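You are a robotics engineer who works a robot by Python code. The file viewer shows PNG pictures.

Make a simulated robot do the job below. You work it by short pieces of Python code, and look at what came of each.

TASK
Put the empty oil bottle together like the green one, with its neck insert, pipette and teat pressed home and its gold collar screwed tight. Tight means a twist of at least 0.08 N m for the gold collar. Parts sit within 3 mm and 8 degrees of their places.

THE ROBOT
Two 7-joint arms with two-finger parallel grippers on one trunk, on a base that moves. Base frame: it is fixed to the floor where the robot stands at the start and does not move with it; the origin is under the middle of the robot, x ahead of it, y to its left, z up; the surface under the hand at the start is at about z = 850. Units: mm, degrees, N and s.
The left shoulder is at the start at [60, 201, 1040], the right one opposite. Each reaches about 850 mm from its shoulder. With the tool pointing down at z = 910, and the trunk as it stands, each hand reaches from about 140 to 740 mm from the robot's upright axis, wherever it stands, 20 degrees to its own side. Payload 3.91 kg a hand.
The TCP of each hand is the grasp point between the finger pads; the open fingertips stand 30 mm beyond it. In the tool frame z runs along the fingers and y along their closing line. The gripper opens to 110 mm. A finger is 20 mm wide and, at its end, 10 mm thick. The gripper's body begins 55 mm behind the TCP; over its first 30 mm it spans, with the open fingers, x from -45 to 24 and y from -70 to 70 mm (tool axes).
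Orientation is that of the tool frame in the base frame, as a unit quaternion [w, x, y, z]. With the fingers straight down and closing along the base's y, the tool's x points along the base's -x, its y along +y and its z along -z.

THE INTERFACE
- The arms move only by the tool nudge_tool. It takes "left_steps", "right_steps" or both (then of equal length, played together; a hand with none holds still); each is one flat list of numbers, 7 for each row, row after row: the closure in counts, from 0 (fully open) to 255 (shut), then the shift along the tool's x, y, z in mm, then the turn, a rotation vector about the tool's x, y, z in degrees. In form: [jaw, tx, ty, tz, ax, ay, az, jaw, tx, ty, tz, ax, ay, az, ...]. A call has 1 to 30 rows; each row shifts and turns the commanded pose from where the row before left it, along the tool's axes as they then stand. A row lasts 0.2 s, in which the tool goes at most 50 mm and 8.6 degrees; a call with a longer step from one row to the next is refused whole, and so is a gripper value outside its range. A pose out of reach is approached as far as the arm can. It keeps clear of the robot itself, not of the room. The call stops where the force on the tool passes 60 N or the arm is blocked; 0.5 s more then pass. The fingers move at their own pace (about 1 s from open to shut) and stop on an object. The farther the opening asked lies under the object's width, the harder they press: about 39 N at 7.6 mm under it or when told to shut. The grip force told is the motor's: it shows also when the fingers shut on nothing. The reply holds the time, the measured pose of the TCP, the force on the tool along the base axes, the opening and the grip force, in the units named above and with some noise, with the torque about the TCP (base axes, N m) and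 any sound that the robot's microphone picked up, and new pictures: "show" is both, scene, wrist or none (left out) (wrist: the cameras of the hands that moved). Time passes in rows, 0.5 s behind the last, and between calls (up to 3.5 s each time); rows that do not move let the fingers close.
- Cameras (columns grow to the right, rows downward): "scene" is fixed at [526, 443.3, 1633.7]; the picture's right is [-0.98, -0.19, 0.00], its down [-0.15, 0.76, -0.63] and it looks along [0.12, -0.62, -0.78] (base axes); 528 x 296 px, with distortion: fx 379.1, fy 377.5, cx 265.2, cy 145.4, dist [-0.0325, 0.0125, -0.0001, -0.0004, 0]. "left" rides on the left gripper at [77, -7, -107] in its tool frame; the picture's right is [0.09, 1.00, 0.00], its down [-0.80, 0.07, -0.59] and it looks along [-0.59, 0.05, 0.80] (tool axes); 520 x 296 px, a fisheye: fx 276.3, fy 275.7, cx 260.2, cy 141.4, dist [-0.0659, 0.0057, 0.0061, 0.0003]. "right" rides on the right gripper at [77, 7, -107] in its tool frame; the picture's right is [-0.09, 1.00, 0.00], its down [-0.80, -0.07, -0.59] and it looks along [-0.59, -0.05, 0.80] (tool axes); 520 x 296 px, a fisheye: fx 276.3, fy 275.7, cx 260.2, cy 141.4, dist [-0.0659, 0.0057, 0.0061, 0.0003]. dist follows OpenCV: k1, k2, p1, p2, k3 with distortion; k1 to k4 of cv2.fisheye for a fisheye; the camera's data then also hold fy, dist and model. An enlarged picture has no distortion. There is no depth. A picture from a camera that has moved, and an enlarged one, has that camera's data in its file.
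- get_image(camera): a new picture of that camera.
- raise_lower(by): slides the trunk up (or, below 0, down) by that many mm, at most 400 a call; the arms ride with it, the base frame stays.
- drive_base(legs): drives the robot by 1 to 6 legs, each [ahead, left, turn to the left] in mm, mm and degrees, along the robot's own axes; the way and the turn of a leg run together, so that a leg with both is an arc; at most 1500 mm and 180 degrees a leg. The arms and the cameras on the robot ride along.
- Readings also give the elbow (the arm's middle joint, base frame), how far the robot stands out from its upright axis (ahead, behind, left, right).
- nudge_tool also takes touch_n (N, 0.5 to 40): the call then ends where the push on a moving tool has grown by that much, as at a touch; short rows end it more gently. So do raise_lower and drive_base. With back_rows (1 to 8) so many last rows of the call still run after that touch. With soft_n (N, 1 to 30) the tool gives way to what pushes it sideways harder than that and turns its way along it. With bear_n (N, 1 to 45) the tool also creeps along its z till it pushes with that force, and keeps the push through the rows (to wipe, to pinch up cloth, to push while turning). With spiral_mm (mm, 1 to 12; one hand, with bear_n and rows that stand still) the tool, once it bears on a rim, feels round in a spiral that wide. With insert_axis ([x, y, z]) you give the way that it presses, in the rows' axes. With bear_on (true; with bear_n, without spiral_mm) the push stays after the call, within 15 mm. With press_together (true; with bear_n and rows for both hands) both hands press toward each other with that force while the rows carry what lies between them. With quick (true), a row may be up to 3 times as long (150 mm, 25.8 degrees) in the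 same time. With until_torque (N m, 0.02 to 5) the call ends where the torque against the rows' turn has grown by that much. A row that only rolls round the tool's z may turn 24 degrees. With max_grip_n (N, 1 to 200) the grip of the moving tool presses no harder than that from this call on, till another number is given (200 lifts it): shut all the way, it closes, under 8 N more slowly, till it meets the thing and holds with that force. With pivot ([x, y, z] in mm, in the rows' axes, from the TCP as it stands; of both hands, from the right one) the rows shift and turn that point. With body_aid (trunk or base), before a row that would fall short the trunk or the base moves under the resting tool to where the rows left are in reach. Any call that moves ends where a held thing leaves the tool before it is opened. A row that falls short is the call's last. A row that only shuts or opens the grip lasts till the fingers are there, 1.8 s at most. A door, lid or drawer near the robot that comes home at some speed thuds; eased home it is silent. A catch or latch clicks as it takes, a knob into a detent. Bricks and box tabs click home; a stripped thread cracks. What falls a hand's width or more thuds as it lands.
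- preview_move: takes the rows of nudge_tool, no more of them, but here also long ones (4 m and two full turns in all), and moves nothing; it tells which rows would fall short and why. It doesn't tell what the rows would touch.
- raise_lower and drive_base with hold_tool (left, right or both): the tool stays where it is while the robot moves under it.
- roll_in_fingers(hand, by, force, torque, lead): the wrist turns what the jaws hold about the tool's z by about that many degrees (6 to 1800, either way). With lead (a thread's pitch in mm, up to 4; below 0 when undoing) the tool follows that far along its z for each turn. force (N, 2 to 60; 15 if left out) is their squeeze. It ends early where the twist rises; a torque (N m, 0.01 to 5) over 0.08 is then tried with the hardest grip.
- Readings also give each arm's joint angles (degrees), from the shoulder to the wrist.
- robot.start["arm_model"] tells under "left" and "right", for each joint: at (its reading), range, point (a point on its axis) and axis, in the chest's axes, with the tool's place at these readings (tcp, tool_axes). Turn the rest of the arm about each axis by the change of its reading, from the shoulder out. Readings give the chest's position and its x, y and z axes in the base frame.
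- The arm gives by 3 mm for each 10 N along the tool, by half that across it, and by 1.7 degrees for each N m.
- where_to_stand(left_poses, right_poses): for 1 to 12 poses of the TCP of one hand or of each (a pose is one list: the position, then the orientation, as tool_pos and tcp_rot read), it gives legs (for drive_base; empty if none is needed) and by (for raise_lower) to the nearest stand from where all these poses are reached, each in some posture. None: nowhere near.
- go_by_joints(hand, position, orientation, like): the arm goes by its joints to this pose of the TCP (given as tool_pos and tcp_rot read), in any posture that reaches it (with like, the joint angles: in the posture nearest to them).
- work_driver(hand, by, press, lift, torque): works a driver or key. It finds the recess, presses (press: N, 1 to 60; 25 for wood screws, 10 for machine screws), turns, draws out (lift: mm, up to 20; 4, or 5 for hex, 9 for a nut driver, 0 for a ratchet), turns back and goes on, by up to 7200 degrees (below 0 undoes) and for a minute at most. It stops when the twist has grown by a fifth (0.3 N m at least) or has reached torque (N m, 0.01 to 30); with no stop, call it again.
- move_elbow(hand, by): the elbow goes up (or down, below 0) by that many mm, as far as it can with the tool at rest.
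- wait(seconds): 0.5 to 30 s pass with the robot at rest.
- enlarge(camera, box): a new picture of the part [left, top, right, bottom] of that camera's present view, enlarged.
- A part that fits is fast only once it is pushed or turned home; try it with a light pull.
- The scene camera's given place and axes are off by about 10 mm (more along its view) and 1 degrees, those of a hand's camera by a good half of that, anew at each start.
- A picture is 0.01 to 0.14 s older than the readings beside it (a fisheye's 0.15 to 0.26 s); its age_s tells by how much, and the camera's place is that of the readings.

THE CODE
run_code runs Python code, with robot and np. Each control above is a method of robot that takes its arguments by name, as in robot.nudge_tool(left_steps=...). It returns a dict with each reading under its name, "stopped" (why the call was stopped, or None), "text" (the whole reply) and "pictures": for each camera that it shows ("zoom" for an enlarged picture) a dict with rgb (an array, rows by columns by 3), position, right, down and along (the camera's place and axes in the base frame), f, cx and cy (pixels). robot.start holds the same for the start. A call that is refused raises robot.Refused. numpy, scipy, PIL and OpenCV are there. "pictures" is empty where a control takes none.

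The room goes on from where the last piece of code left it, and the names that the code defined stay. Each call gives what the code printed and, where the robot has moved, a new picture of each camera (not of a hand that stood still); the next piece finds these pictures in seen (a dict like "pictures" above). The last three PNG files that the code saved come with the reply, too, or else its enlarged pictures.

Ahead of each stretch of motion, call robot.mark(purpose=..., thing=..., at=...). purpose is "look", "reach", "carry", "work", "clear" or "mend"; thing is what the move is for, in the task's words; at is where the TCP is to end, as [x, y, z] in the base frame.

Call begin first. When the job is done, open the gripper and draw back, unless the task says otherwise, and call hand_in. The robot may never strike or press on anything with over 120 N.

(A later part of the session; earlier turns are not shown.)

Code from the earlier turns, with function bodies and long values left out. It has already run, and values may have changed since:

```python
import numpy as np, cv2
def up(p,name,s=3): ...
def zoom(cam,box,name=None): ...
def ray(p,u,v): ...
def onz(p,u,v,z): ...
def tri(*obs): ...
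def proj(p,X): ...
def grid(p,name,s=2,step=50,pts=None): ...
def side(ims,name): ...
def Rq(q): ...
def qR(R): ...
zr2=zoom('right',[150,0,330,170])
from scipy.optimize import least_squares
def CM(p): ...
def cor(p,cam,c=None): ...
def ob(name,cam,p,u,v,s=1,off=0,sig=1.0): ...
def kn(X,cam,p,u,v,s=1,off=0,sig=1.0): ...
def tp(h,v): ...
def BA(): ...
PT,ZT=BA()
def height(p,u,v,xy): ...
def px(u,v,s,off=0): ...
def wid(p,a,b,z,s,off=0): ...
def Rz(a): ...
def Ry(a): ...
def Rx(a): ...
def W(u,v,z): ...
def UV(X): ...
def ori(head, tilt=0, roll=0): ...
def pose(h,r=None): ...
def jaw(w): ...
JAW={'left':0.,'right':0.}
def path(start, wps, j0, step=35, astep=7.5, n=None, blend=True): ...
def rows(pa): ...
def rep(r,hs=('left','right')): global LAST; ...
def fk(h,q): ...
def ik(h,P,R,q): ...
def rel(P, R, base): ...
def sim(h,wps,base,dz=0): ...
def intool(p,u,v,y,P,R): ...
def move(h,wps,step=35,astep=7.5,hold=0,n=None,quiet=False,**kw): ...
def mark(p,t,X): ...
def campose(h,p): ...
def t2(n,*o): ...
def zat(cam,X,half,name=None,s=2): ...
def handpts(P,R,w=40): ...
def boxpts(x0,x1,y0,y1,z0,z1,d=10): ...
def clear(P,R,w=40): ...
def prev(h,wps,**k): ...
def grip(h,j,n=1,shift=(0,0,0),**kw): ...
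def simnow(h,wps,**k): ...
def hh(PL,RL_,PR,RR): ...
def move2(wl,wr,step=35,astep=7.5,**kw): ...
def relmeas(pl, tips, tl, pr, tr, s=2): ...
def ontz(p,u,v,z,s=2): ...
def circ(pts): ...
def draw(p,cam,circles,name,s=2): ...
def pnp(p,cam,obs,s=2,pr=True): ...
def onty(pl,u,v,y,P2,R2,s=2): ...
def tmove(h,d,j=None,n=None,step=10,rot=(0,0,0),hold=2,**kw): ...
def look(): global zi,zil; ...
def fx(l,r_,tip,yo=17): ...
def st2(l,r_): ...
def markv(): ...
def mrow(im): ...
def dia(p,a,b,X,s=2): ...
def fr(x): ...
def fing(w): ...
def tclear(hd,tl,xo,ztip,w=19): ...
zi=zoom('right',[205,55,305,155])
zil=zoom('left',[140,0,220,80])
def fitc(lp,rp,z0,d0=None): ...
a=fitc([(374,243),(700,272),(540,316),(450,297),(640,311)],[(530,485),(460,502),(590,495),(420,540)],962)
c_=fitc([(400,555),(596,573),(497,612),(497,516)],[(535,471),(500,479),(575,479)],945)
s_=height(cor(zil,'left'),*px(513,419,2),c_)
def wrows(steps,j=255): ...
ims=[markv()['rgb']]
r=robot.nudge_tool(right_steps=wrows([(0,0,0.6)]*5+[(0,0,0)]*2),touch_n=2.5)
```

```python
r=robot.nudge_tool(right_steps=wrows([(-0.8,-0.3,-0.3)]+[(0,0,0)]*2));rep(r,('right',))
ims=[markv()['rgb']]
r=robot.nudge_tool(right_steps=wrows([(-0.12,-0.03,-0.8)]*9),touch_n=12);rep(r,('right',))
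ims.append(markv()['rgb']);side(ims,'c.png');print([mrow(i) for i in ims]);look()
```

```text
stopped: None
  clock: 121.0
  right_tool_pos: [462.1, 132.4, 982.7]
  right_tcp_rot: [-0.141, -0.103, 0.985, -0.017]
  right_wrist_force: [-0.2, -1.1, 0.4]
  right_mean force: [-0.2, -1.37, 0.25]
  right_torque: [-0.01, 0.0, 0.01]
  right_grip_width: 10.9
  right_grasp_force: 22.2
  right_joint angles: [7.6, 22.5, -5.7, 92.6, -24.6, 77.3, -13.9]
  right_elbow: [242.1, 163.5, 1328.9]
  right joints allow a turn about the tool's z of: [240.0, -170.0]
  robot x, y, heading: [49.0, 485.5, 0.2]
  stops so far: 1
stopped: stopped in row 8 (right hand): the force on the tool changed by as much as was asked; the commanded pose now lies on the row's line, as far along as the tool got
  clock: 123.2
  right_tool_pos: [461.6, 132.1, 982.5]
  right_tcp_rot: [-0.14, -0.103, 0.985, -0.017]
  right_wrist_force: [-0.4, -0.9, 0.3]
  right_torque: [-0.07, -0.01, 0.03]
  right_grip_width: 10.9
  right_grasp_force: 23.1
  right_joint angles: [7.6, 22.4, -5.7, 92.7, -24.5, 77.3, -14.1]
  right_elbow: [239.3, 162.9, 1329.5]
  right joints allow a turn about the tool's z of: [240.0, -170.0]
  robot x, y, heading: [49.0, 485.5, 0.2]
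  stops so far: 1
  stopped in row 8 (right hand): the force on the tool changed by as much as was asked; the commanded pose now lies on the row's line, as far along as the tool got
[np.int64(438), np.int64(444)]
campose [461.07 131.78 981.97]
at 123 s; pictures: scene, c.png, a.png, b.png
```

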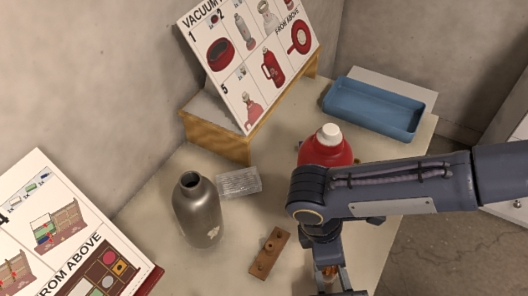

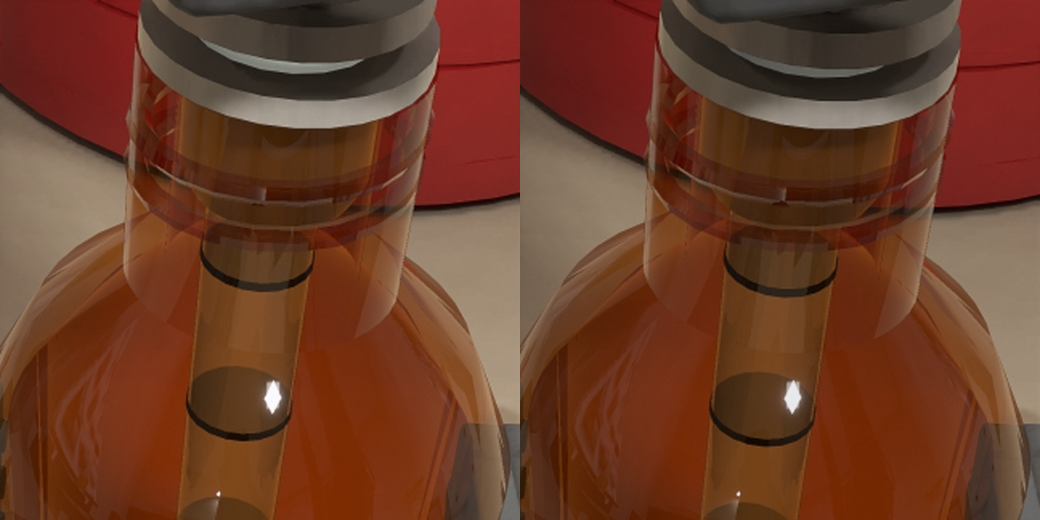

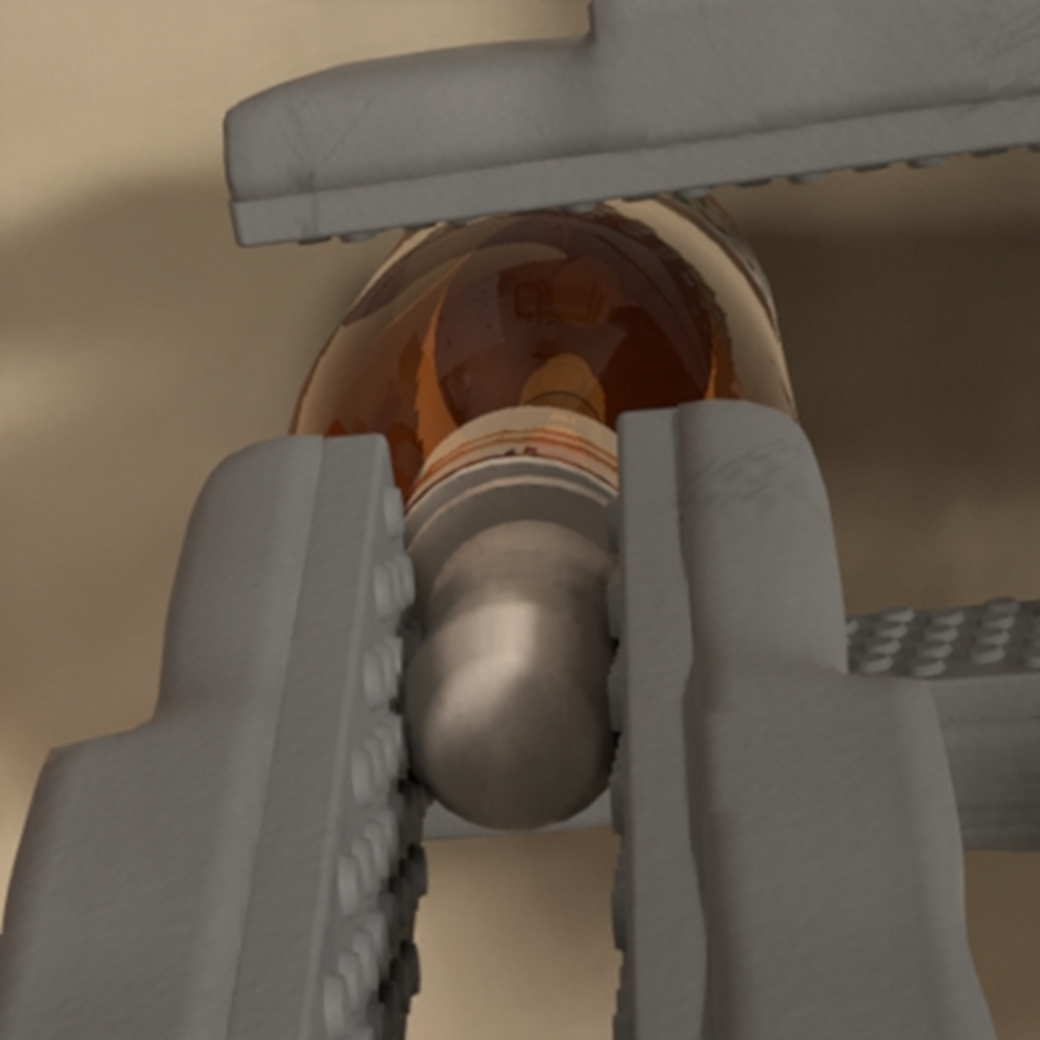

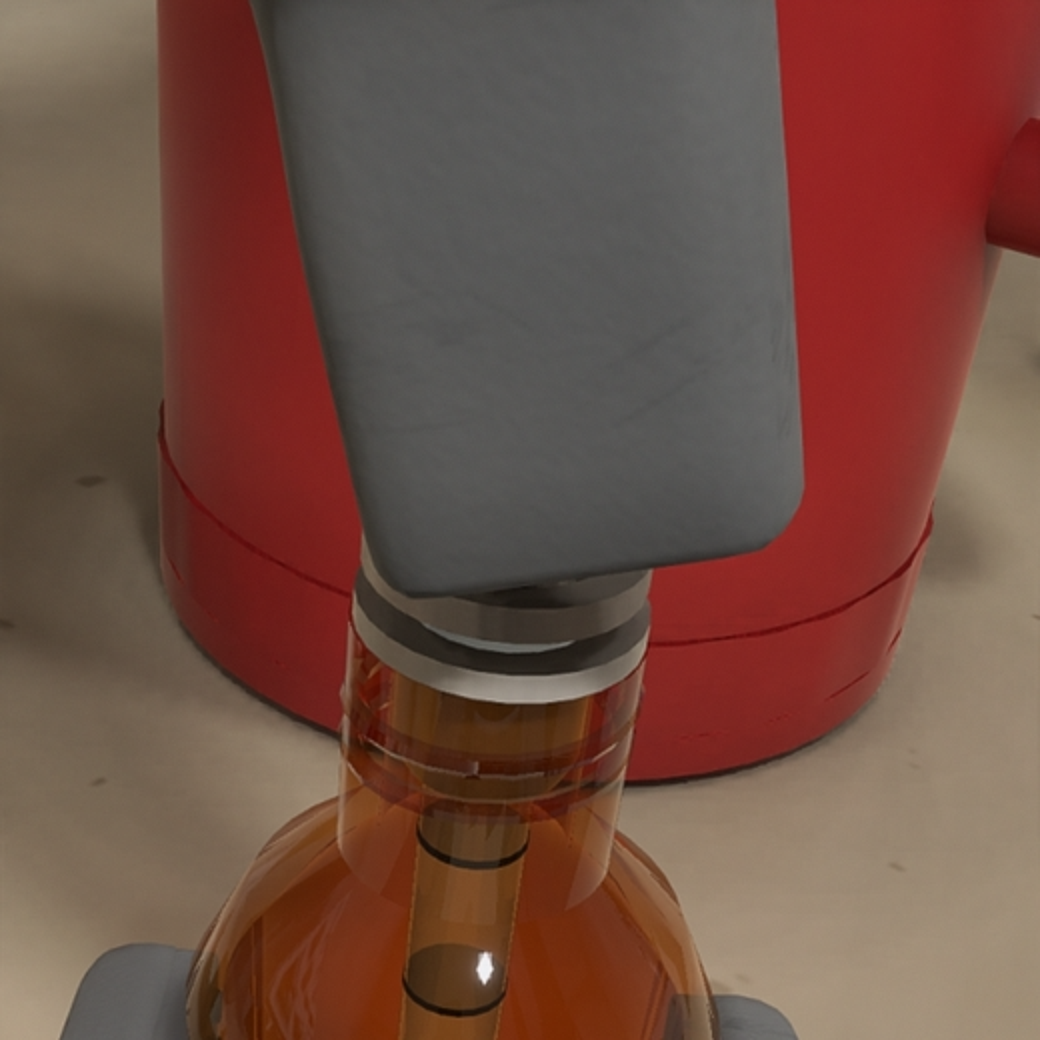

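```python
j=int(jaw(24))
RC=ori(25);GC=np.r_[PT['collar'][:2]+[0.5,0.5],887.]
P,R=pose('right')
wp=[(P+[0,0,42],R,j),(W(360,175,1092),ori(28,-4),jaw(36)),(W(365,30,1092),RC),(GC+W(-8,-2,110),RC),(GC+[0,0,28],RC)]
pa=path((P,R),wp,j,34,7.5);print([clear(a,b,36)['flask'] for a,b,_ in pa],clear(GC,RC,36))
simnow('right',wp[-2:]+[(GC,RC)],step=150,astep=30)
assert min(clear(a,b,36)['flask'] for a,b,_ in pa)>18 and prev('right',wp+[(GC,RC)],step=34)
mark('clear','teat',P+[0,0,42])
r=robot.nudge_tool(right_steps=[j,0,0,0,0,0,0]);JAW['right']=j;rep(r,('right',))
assert r['right_grip_width']>19
mark('reach','gold collar',GC)
r=move('right',wp,step=34,hold=2);print('elbow',UV(r['right_elbow']))
zi=zoom('right',[190,25,320,155]);up(zi,'a.png',2);zp=zoom('left',[170,0,370,60]);up(zp,'b.png',2)
zil=zoom('left',[315,0,385,50]);up(zil,'c.png',2);print(campose('right',zi)[0])
```

```text
[58, 56, 52, 52, 48, 43, 28, 27, 29, 32, 39, 54, 47, 36, 36, 35, 32] {'steel': 317, 'flask': 32, 'pip': 253, 'perf': 352, 'green': 434, 'wall': 379, 'table': 6, 'card': 227}
[  8.  23.  -6.  92. -25.  77. -14.] 0.0 el [ 177.  233. 1327.] wr [ 442.  305. 1179.] tcp [394. 275. 982.] ('flask', 58)
[ 24.  19. -10.  85. -21.  72. -36.] 0.0 el [ 161.  197. 1324.] wr [ 439.  150. 1192.] tcp [412. 134. 989.] ('flask', 0)
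[ 42.  26. -13.  65.  -8.  74. -58.] 0.0 el [ 184.  156. 1291.] wr [ 436.   -5. 1200.] tcp [430.  -8. 996.] ('flask', 16)
[ 49.  38. -12.  64.  -4.  62. -62.] 0.0 el [ 221.  127. 1237.] wr [ 443.  -38. 1092.] tcp [443. -38. 887.] ('table', 6)
every row is in reach
stopped: None
  clock: 123.9
  right_tool_pos: [460.9, 131.6, 982.4]
  right_tcp_rot: [-0.141, -0.104, 0.984, -0.017]
  right_wrist_force: [0.1, -0.6, -0.1]
  right_mean force: [0.29, -0.7, 0.07]
  right_torque: [0.0, -0.03, -0.01]
  right_grip_width: 24.3
  right_grasp_force: 0.1
  right_joint angles: [7.7, 22.4, -5.7, 92.7, -24.5, 77.3, -14.1]
  right_elbow: [239.3, 162.9, 1329.5]
  right joints allow a turn about the tool's z of: [240.0, -170.0]
  robot x, y, heading: [49.0, 485.5, 0.2]
  stops so far: 1
stopped: None
  clock: 127.9
  right_tool_pos: [404.9, -181.0, 915.0]
  right_tcp_rot: [0.0, -0.051, 0.999, -0.002]
  right_wrist_force: [-0.1, -0.5, 0.1]
  right_mean force: [0.06, -0.12, -0.32]
  right_torque: [0.0, 0.02, 0.02]
  right_grip_width: 36.2
  right_grasp_force: 0.1
  right_joint angles: [43.7, 35.7, -20.1, 63.1, 1.3, 65.2, -64.5]
  right_elbow: [256.4, 66.9, 1252.5]
  right joints allow a turn about the tool's z of: [260.0, -120.0]
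  robot x, y, heading: [49.0, 485.5, 0.2]
  stops so far: 1
  uv [441.75 -39.47 915.  ] err [-1.15 -1.03  0.  ] ang [-0.23 -0.01 -0.18]
elbow [ 220.7   146.65 1252.5 ]
[ 404.91 -180.96  913.64]
at 128 s; pictures: scene, right, a.png, b.png, c.png
```

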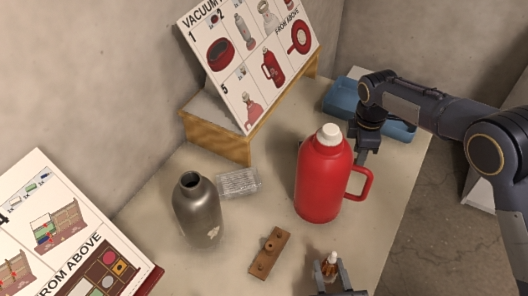

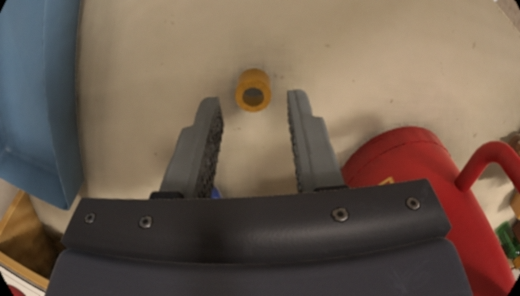

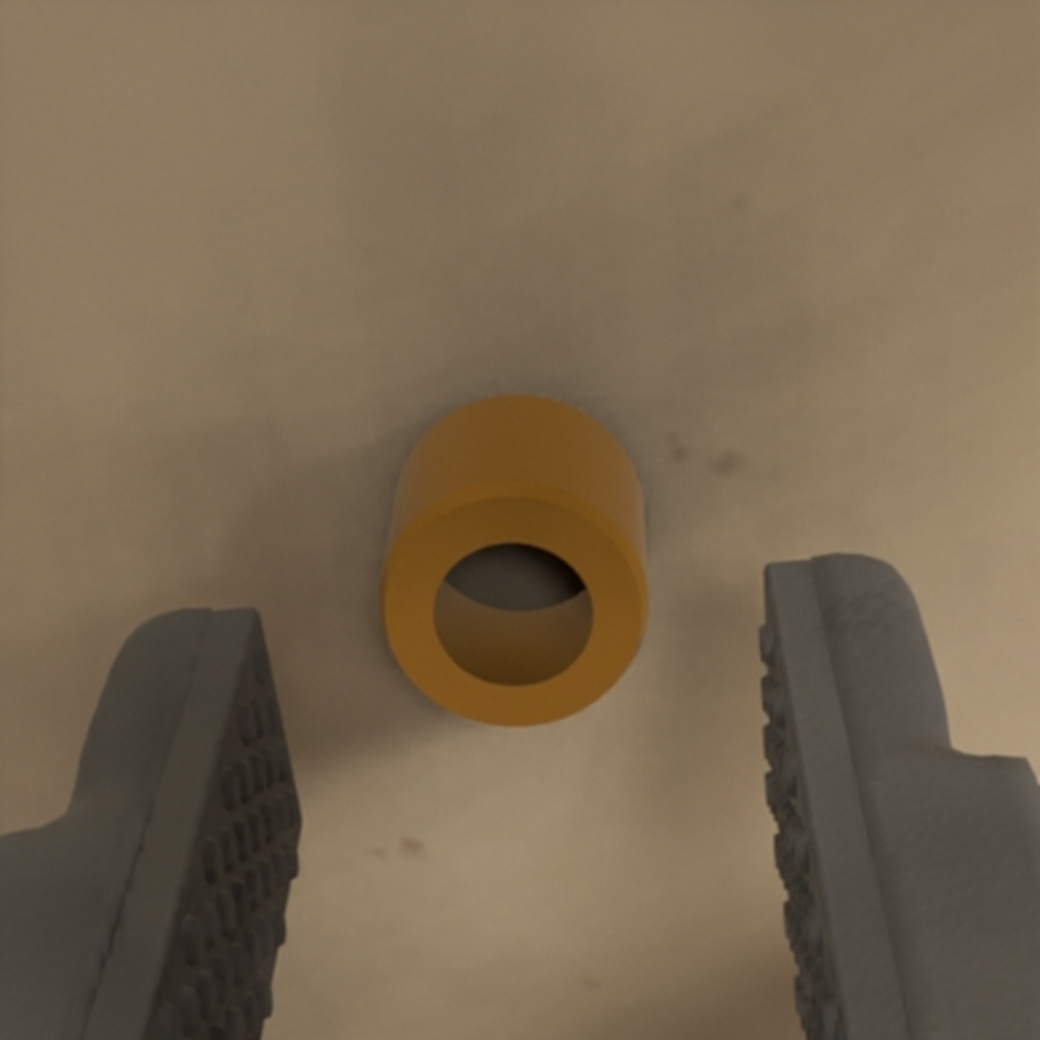

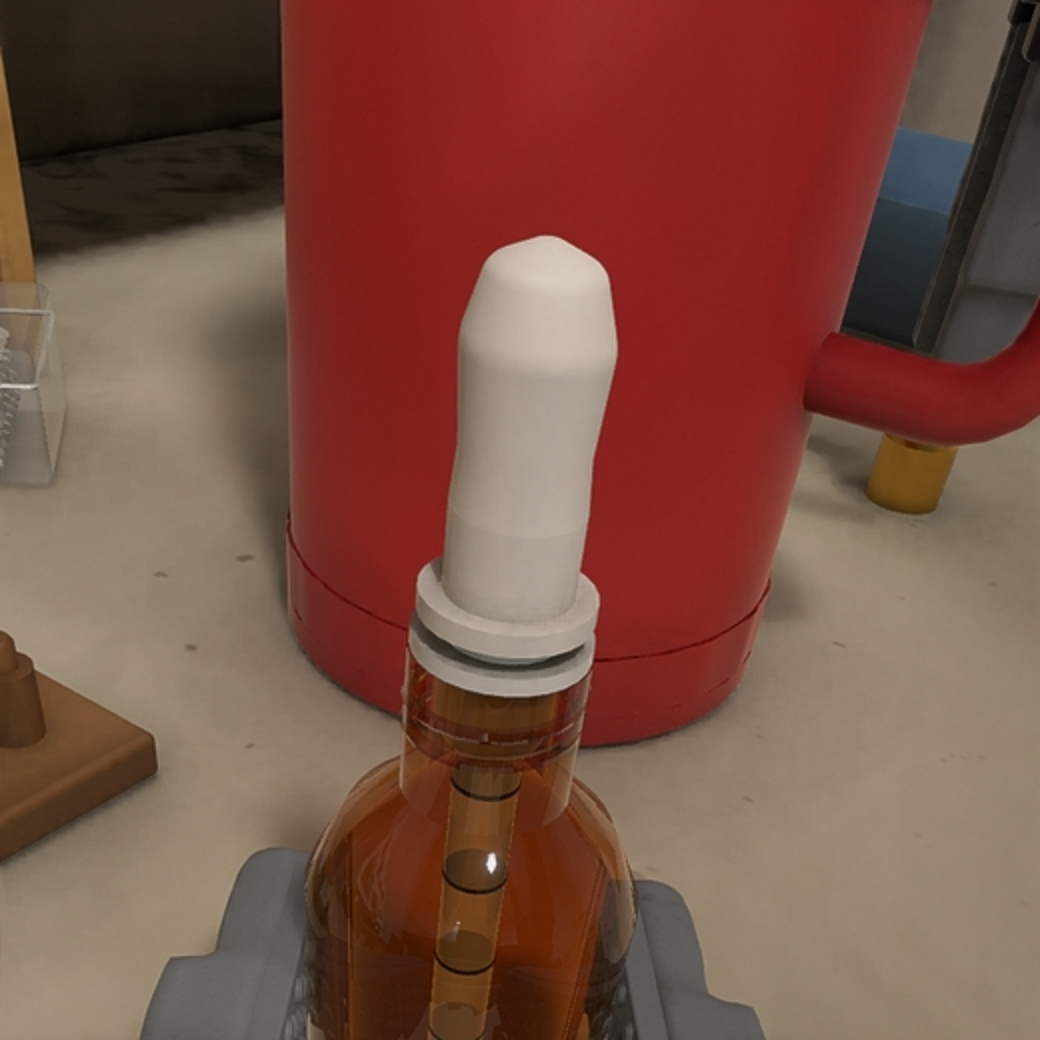

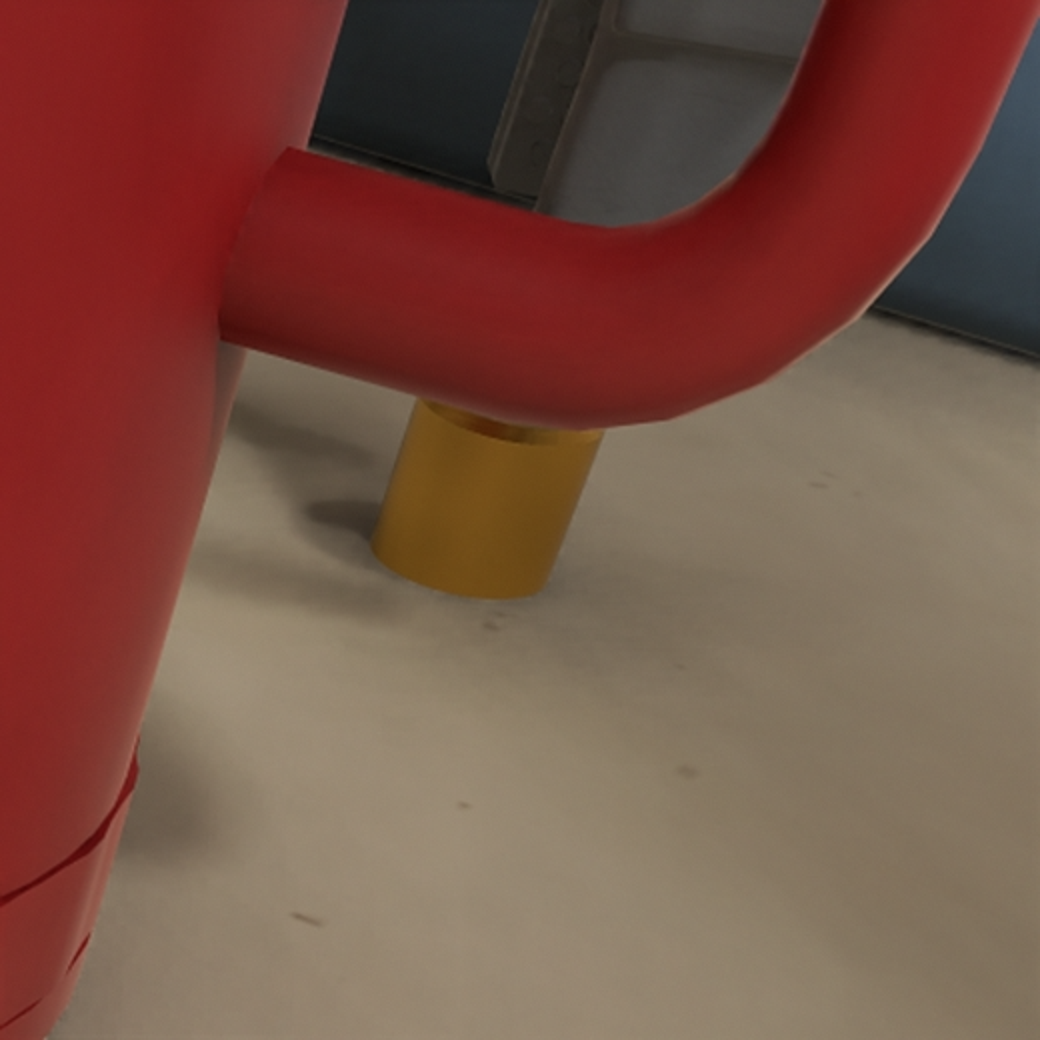

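```python
for zz in(41,44,47):
    print(zz,circ([ontz(zi,u,v,zz) for u,v in[(434,613),(594,613),(512,543),(515,686)]])[:2],circ([ontz(zi,u,v,zz+1.2) for u,v in[(381,602),(649,602),(515,481),(515,725)]])[:2],circ([ontz(zi,u,v,zz+19.3) for u,v in[(520,394),(410,452),(630,455),(460,409),(585,413)]])[:2])
print('T14',tri((cor(zi,'right'),*px(728,461,2)),(cor(zr2,'right'),*px(1337,151,1.5,780)))[0], onz(cor(zi,'right'),*px(728,461,2),ZT)-PT['T14'],onz(cor(zi,'right'),*px(411,847,2),ZT)-PT['T12'])
cc=circ([ontz(zi,u,v,44) for u,v in[(434,613),(594,613),(512,543),(515,686)]])[0]
r=tmove('right',[cc[0],cc[1],27],j=jaw(32),step=9)
zi=zoom('right',[190,45,320,175]);up(zi,'a.png',2);zil=zoom('left',[315,0,385,50]);up(zil,'b.png',2);print(campose('right',zi)[0])
zsc=zat('scene',PT['collar'],22);up(zsc,'c.png',2)
```

```text
41 (array([ 1.25, -0.83]), np.float64(12.754177953691682)) (array([ 1.36, -0.76]), np.float64(21.635160007222485)) (array([ 0.85, -0.74]), np.float64(22.298243700625136))
44 (array([-0.3 , -1.06]), np.float64(13.020642299762962)) (array([-0.18, -0.99]), np.float64(22.083422560013506)) (array([-0.52, -0.94]), np.float64(22.708909276672482))
47 (array([-1.84, -1.29]), np.float64(13.287106645834234)) (array([-1.71, -1.21]), np.float64(22.53168511280452)) (array([-1.89, -1.14]), np.float64(23.119574852719825))
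T14 [ 402.25 -162.63  845.03] [-1.19 -2.14  0.01] [-2.09 -1.5  -0.01]
stopped: None
  clock: 129.1
  right_tool_pos: [407.3, -180.7, 886.8]
  right_tcp_rot: [-0.001, -0.051, 0.999, -0.002]
  right_wrist_force: [1.1, -1.0, 0.0]
  right_mean force: [0.32, -0.11, -0.28]
  right_torque: [-0.02, -0.02, 0.01]
  right_grip_width: 32.1
  right_grasp_force: 0.0
  right_joint angles: [44.6, 38.3, -19.7, 63.7, 1.8, 62.0, -64.6]
  right_elbow: [262.6, 59.9, 1239.3]
  right joints allow a turn about the tool's z of: [260.0, -120.0]
  robot x, y, heading: [49.0, 485.5, 0.2]
  stops so far: 1
[ 406.65 -180.69  885.17]
at 129 s; pictures: scene, right, a.png, b.png, c.png
```

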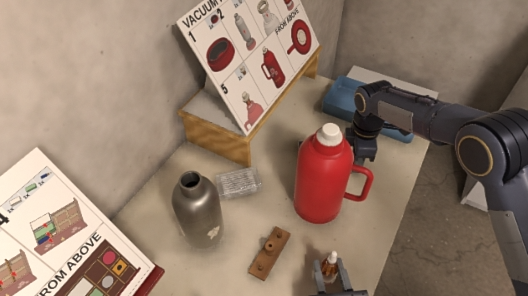

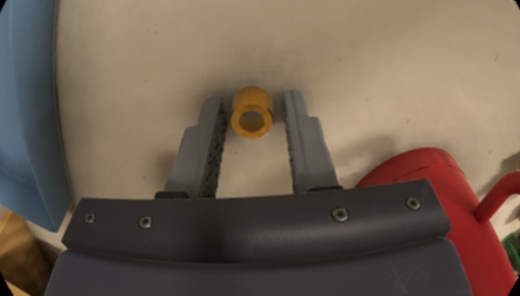

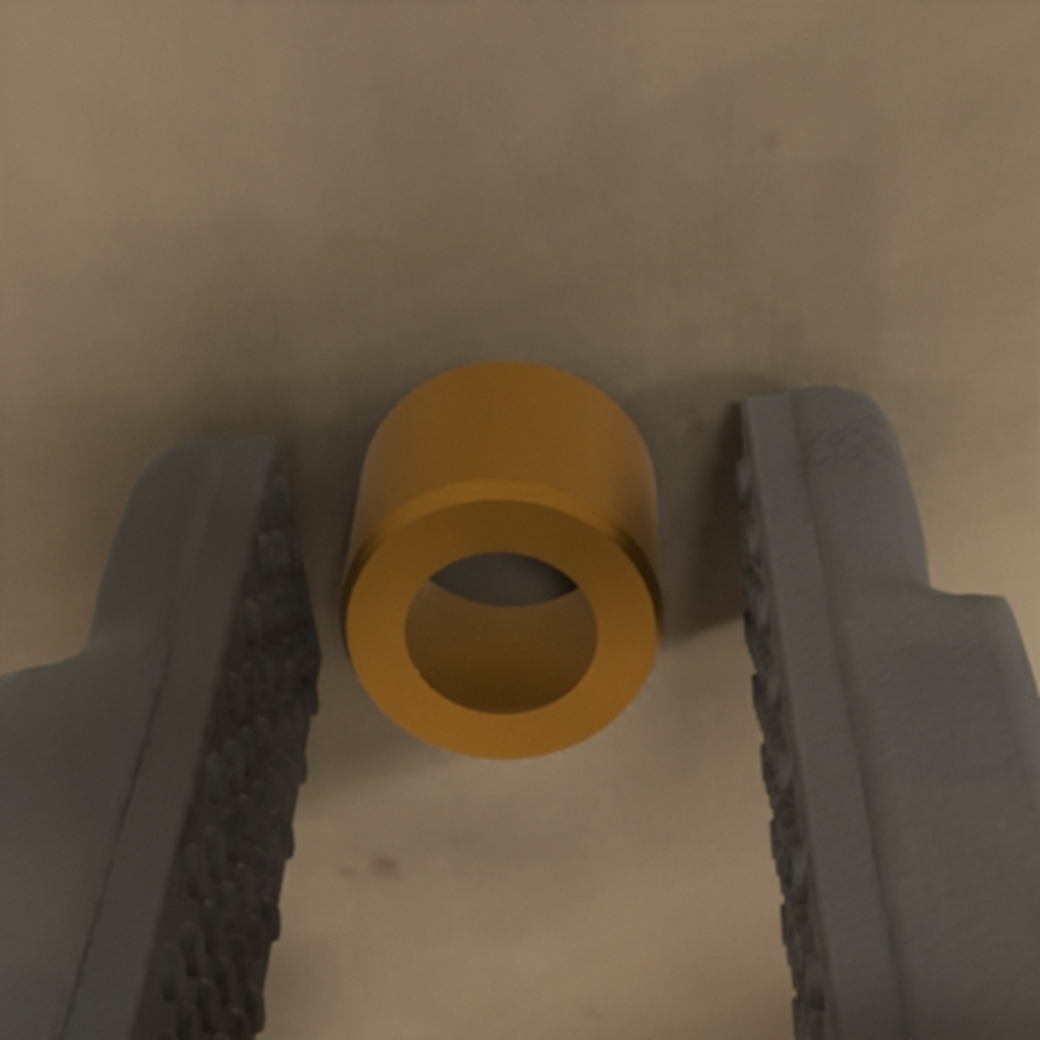

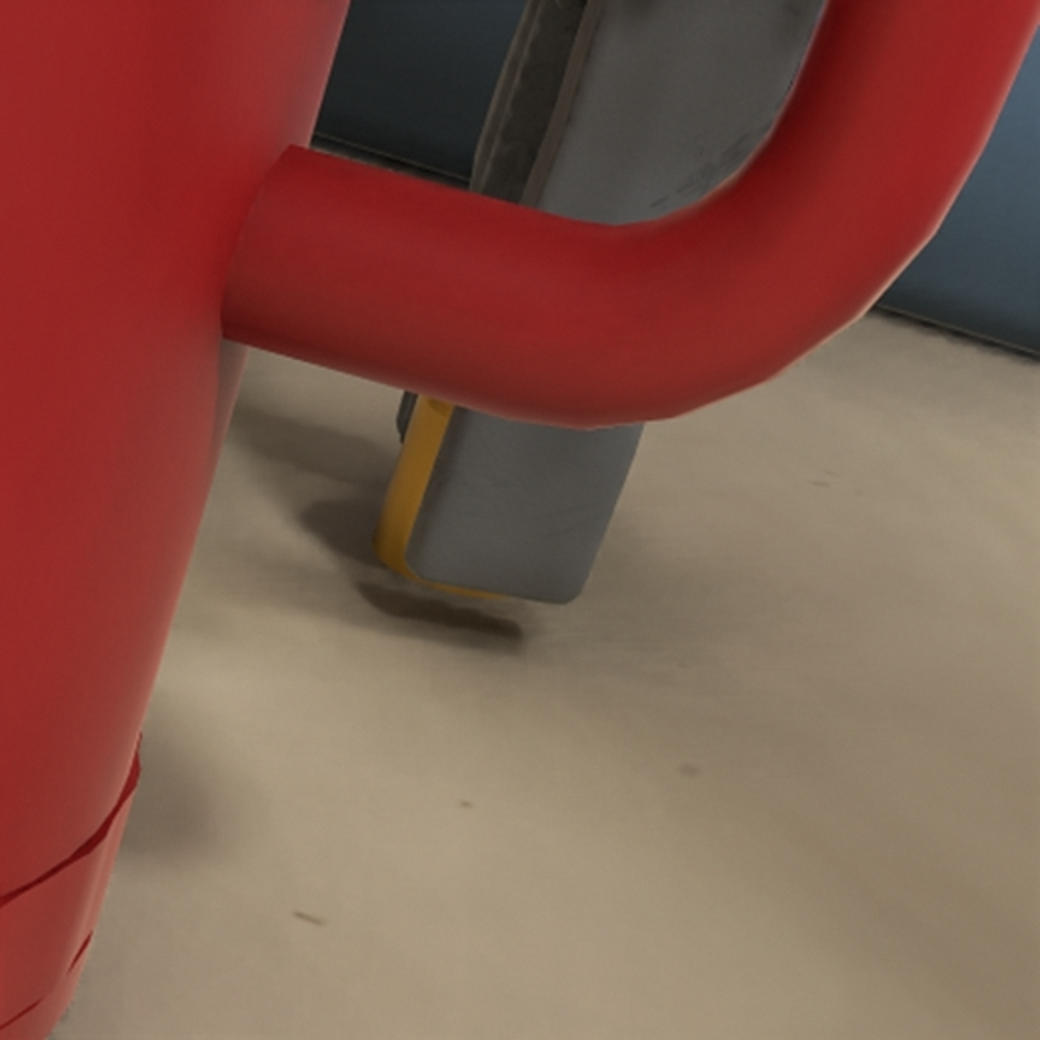

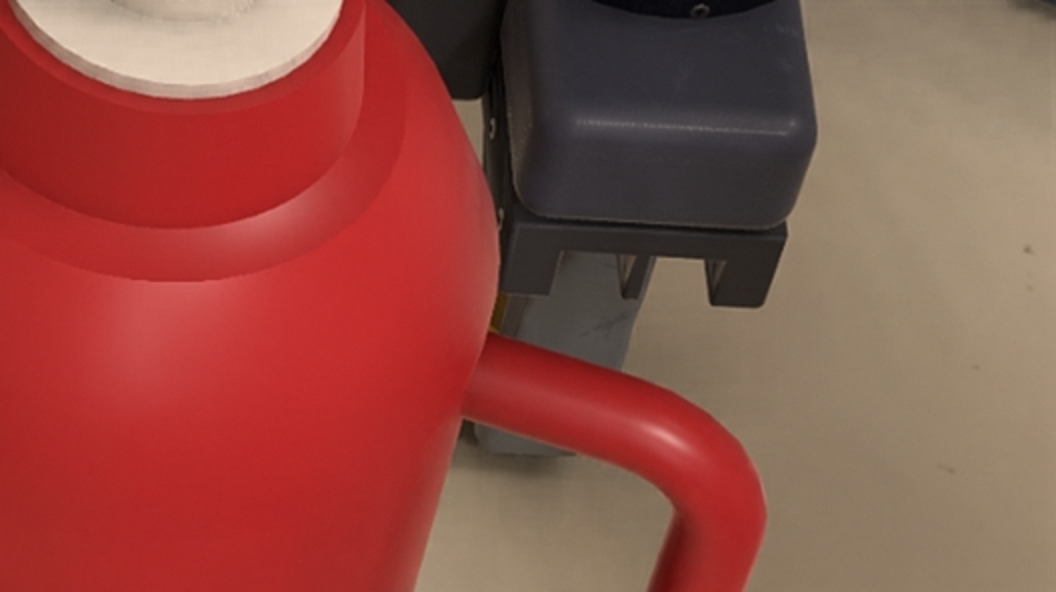

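```python
P2,R2=campose('right',zi)
a,b=onty(zil,407,545,22,P2,R2),onty(zil,586,582,23,P2,R2);c1,c2=onty(zil,374,542,-1,P2,R2),onty(zil,553,575,-1,P2,R2);tp_=onty(zil,495,593,25,P2,R2)
print(a,b,c1,c2,'collar x',(c1[0]+c2[0]-a[0]-b[0])/2,'bottom z',(c1[2]+c2[2])/2-tp_[2]+30)
for zz in(14,16,18):
    print(zz,circ([ontz(zi,u,v,zz) for u,v in[(405,632),(597,632),(501,552),(502,714)]])[:2],circ([ontz(zi,u,v,zz+1.2) for u,v in[(341,615),(663,615),(502,479)]])[:2],circ([ontz(zi,u,v,zz+18.5) for u,v in[(508,360),(375,432),(640,435),(430,381),(585,381)]])[:2])
```

```text
[-11.35  22.    26.46] [10.09 23.   26.66] [-11.95  -1.    35.18] [10.86 -1.   35.31] collar x 0.0831816534876495 bottom z 36.30483580828525
14 (array([ 1.3 , -1.08]), np.float64(12.931053016142464)) (array([ 1.59, -1.01]), np.float64(21.80022116356158)) (array([ 1.64, -0.97]), np.float64(21.98058419741067))
16 (array([ 0.03, -1.27]), np.float64(13.152867421461924)) (array([ 0.33, -1.2 ]), np.float64(22.17036435546221)) (array([ 0.54, -1.13]), np.float64(22.305997231763804))
18 (array([-1.24, -1.47]), np.float64(13.37468182678138)) (array([-0.92, -1.38]), np.float64(22.540507547362846)) (array([-0.55, -1.3 ]), np.float64(22.63141026611694))
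at 129 s; pictures: none, as the robot has not moved
```

```python
r=robot.nudge_tool(right_steps=[255,0,0,0,0,0,0],max_grip_n=24);JAW['right']=255;rep(r,('right',))
assert not r['stopped'] and 19<r['right_grip_width']<24
P,R=pose('right');RS=Rz(50)@R;H=np.array([457.3,131,1019.])
wp=[(P+W(-3,-2,40),R),(P+W(-25,0,140),R),(W(360,40,1100),Rz(10)@R),(W(358,175,1098),Rz(32)@R),(H+W(-5,-15,30),Rz(46)@R),(H,RS)]
pa=path((P,R),wp,255,34,7.5);print([clear(a,b,22)['flask'] for a,b,_ in pa],[hh(*pose('left'),a,b) for a,b,_ in pa[-4:]])
assert min(clear(a,b,22)['flask'] for a,b,_ in pa)>18 and prev('right',wp,step=34)
mark('carry','gold collar',H-[0,0,46])
r=move('right',wp,step=34,hold=3)
BOXR=[190,25,320,155];BOXL=[170,0,370,60];look()
```

```text
stopped: None
  clock: 130.1
  right_tool_pos: [406.8, -179.4, 885.6]
  right_tcp_rot: [0.001, -0.051, 0.999, 0.0]
  right_wrist_force: [0.2, -0.6, 0.4]
  right_mean force: [-0.04, -0.04, -0.14]
  right_torque: [-0.01, -0.02, -0.01]
  right_grip_width: 21.7
  right_grasp_force: 22.9
  right_joint angles: [44.8, 38.3, -19.5, 63.8, 2.0, 62.0, -64.8]
  right_elbow: [262.0, 57.0, 1238.3]
  right joints allow a turn about the tool's z of: [260.0, -120.0]
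  robot x, y, heading: [49.0, 485.5, 0.2]
  stops so far: 1
[31, 34, 37, 41, 45, 58, 64, 47, 43, 38, 34, 36, 52, 61, 61, 63, 66] [142, 116, 91, 62]
every row is in reach
stopped: None
  clock: 134.0
  right_tool_pos: [455.9, 128.9, 1018.4]
  right_tcp_rot: [0.003, -0.468, 0.884, 0.002]
  right_wrist_force: [0.1, 0.4, 0.0]
  right_mean force: [0.6, 0.15, -0.49]
  right_torque: [0.0, -0.01, -0.01]
  right_grip_width: 21.5
  right_grasp_force: 22.3
  right_joint angles: [12.8, 9.6, -1.6, 99.9, -20.7, 66.4, -62.2]
  right_elbow: [165.5, 162.4, 1349.4]
  right joints allow a turn about the tool's z of: [240.0, -110.0]
  robot x, y, heading: [49.0, 485.5, 0.2]
  stops so far: 1
  uv [ 389.19  270.17 1018.4 ] err [-1.4 -2.1 -0.6] ang [ 0.27 -0.13 -0.05]
campose [ 455.36  128.74 1018.54]
at 134 s; pictures: scene, right, a.png, b.png
```

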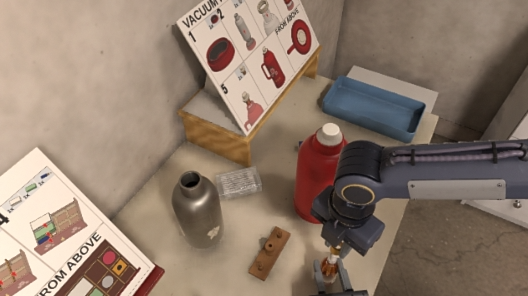

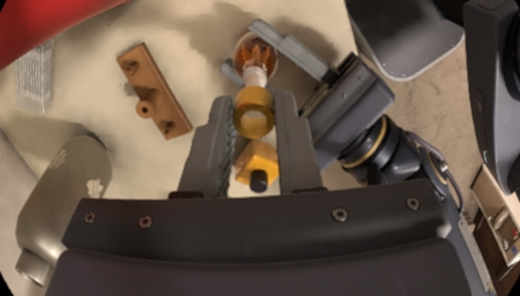

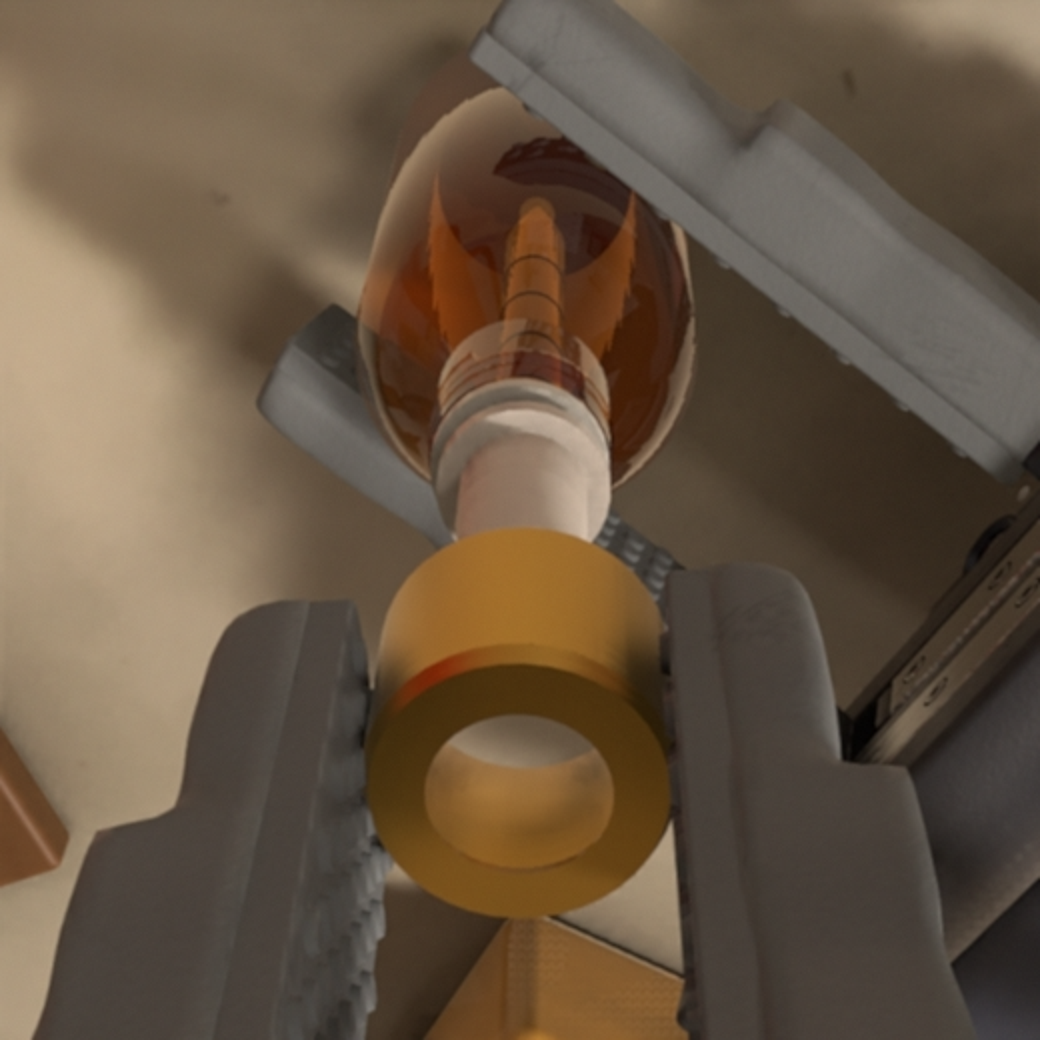

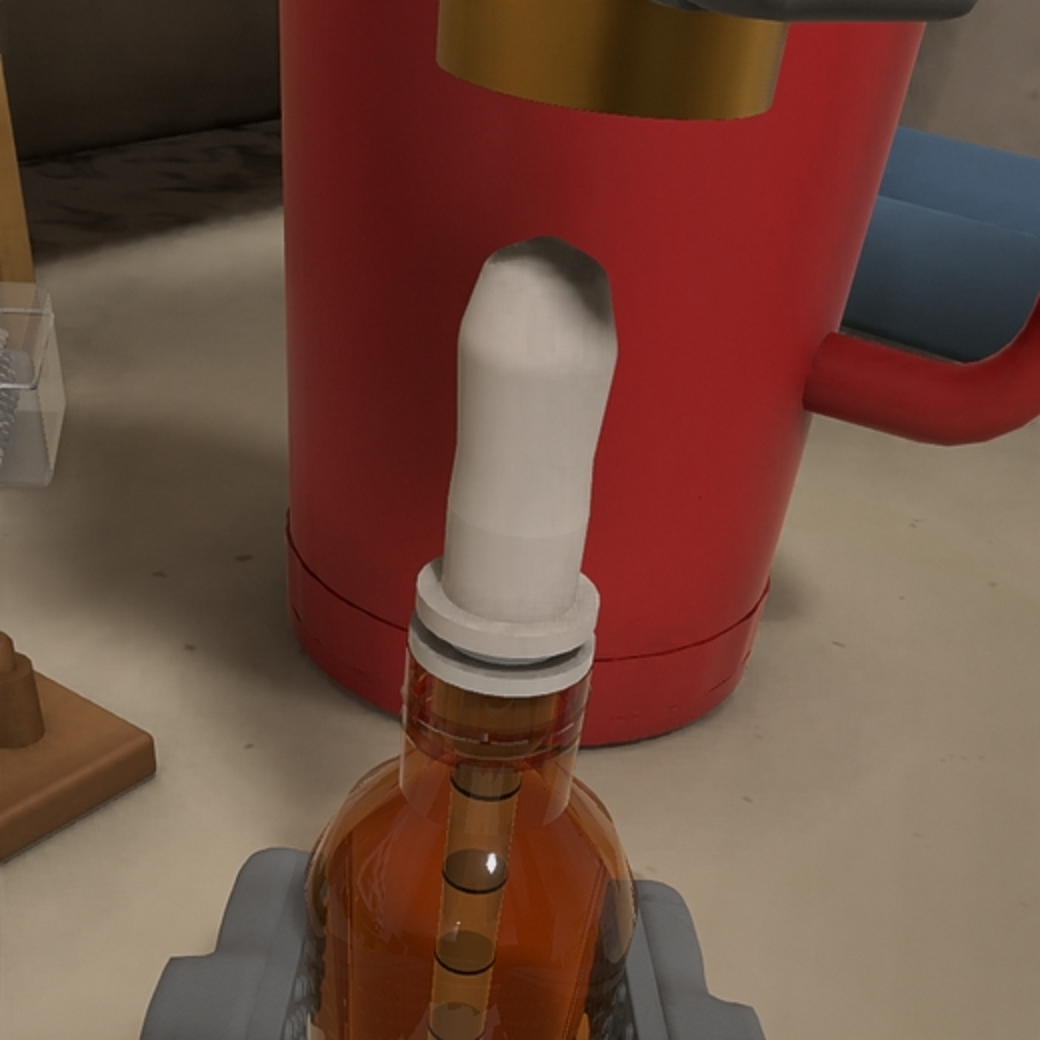

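```python
P2,R2=campose('right',zi)
cb_=circ([ontz(zi,u,v,35.5) for u,v in[(525,528),(395,597),(658,603),(450,546),(600,547)]]);ct_=circ([ontz(zi,u,v,16) for u,v in[(425,793),(614,793),(519,714),(520,868)]]);print(cb_,ct_)
uvC=(proj(cor(zi,'right'),P2+R2@np.r_[cb_[0],35.5])+.5)*2
col=st2((607,80),tuple(uvC));tfl=st2((508,591),(522,488))
dw=R2@(tfl-col);print('world offset',dw)
cl=cor(zil,'left');X=P2+R2@tfl;print('bulb lean',height(cl,*px(538,345,2),X)-X,'insert',height(cl,*px(502,632,2),X)-X,'neck base',height(cl,*px(484,800,2),X)-X)
assert np.linalg.norm(dw[:2])<5
P,R=pose('right');RS=ori(75)
tgt=P+np.r_[dw[:2],-19]+(R-RS)@np.array([0,0,35.5])
r=move('right',[(tgt+[0,0,14],RS),(tgt,RS)],step=6,hold=3);look()
```

```text
(array([-0.13,  0.04]), np.float64(22.959318230929505), array([ 0.01,  0.  ,  0.  , -0.01, -0.01])) (array([ 0.37, -0.03]), np.float64(13.014848601930588), array([ 0.12,  0.12, -0.12, -0.12]))
[455.95 129.24 983.04] [0.31, 0.31] tool [-0.45 -0.15 35.51]
[458.09 129.92 946.76] [0.59, 0.59] tool [-1.92 -1.47 71.8 ]
world offset [  2.14   0.68 -36.28]
bulb lean [ 0.52  0.12 20.1 ] insert [ 0.64  0.15 -3.72] neck base [  0.42   0.1  -22.36]
stopped: None
  clock: 135.5
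  right_tool_pos: [457.3, 130.5, 999.4]
  right_tcp_rot: [-0.003, -0.471, 0.882, 0.0]
  right_wrist_force: [-0.6, -0.1, 0.2]
  right_mean force: [-0.3, -0.08, -0.41]
  right_torque: [0.0, 0.0, 0.01]
  right_grip_width: 21.5
  right_grasp_force: 22.8
  right_joint angles: [13.0, 11.6, -1.9, 101.3, -21.7, 63.6, -61.7]
  right_elbow: [181.8, 161.2, 1344.9]
  right joints allow a turn about the tool's z of: [240.0, -110.0]
  robot x, y, heading: [49.0, 485.5, 0.2]
  stops so far: 1
  uv [389.99 272.14 999.4 ] err [-0.86  0.69 -0.  ] ang [-0.16  0.3   0.19]
campose [457.12 129.98 999.92]
at 136 s; pictures: scene, right, a.png, b.png
```

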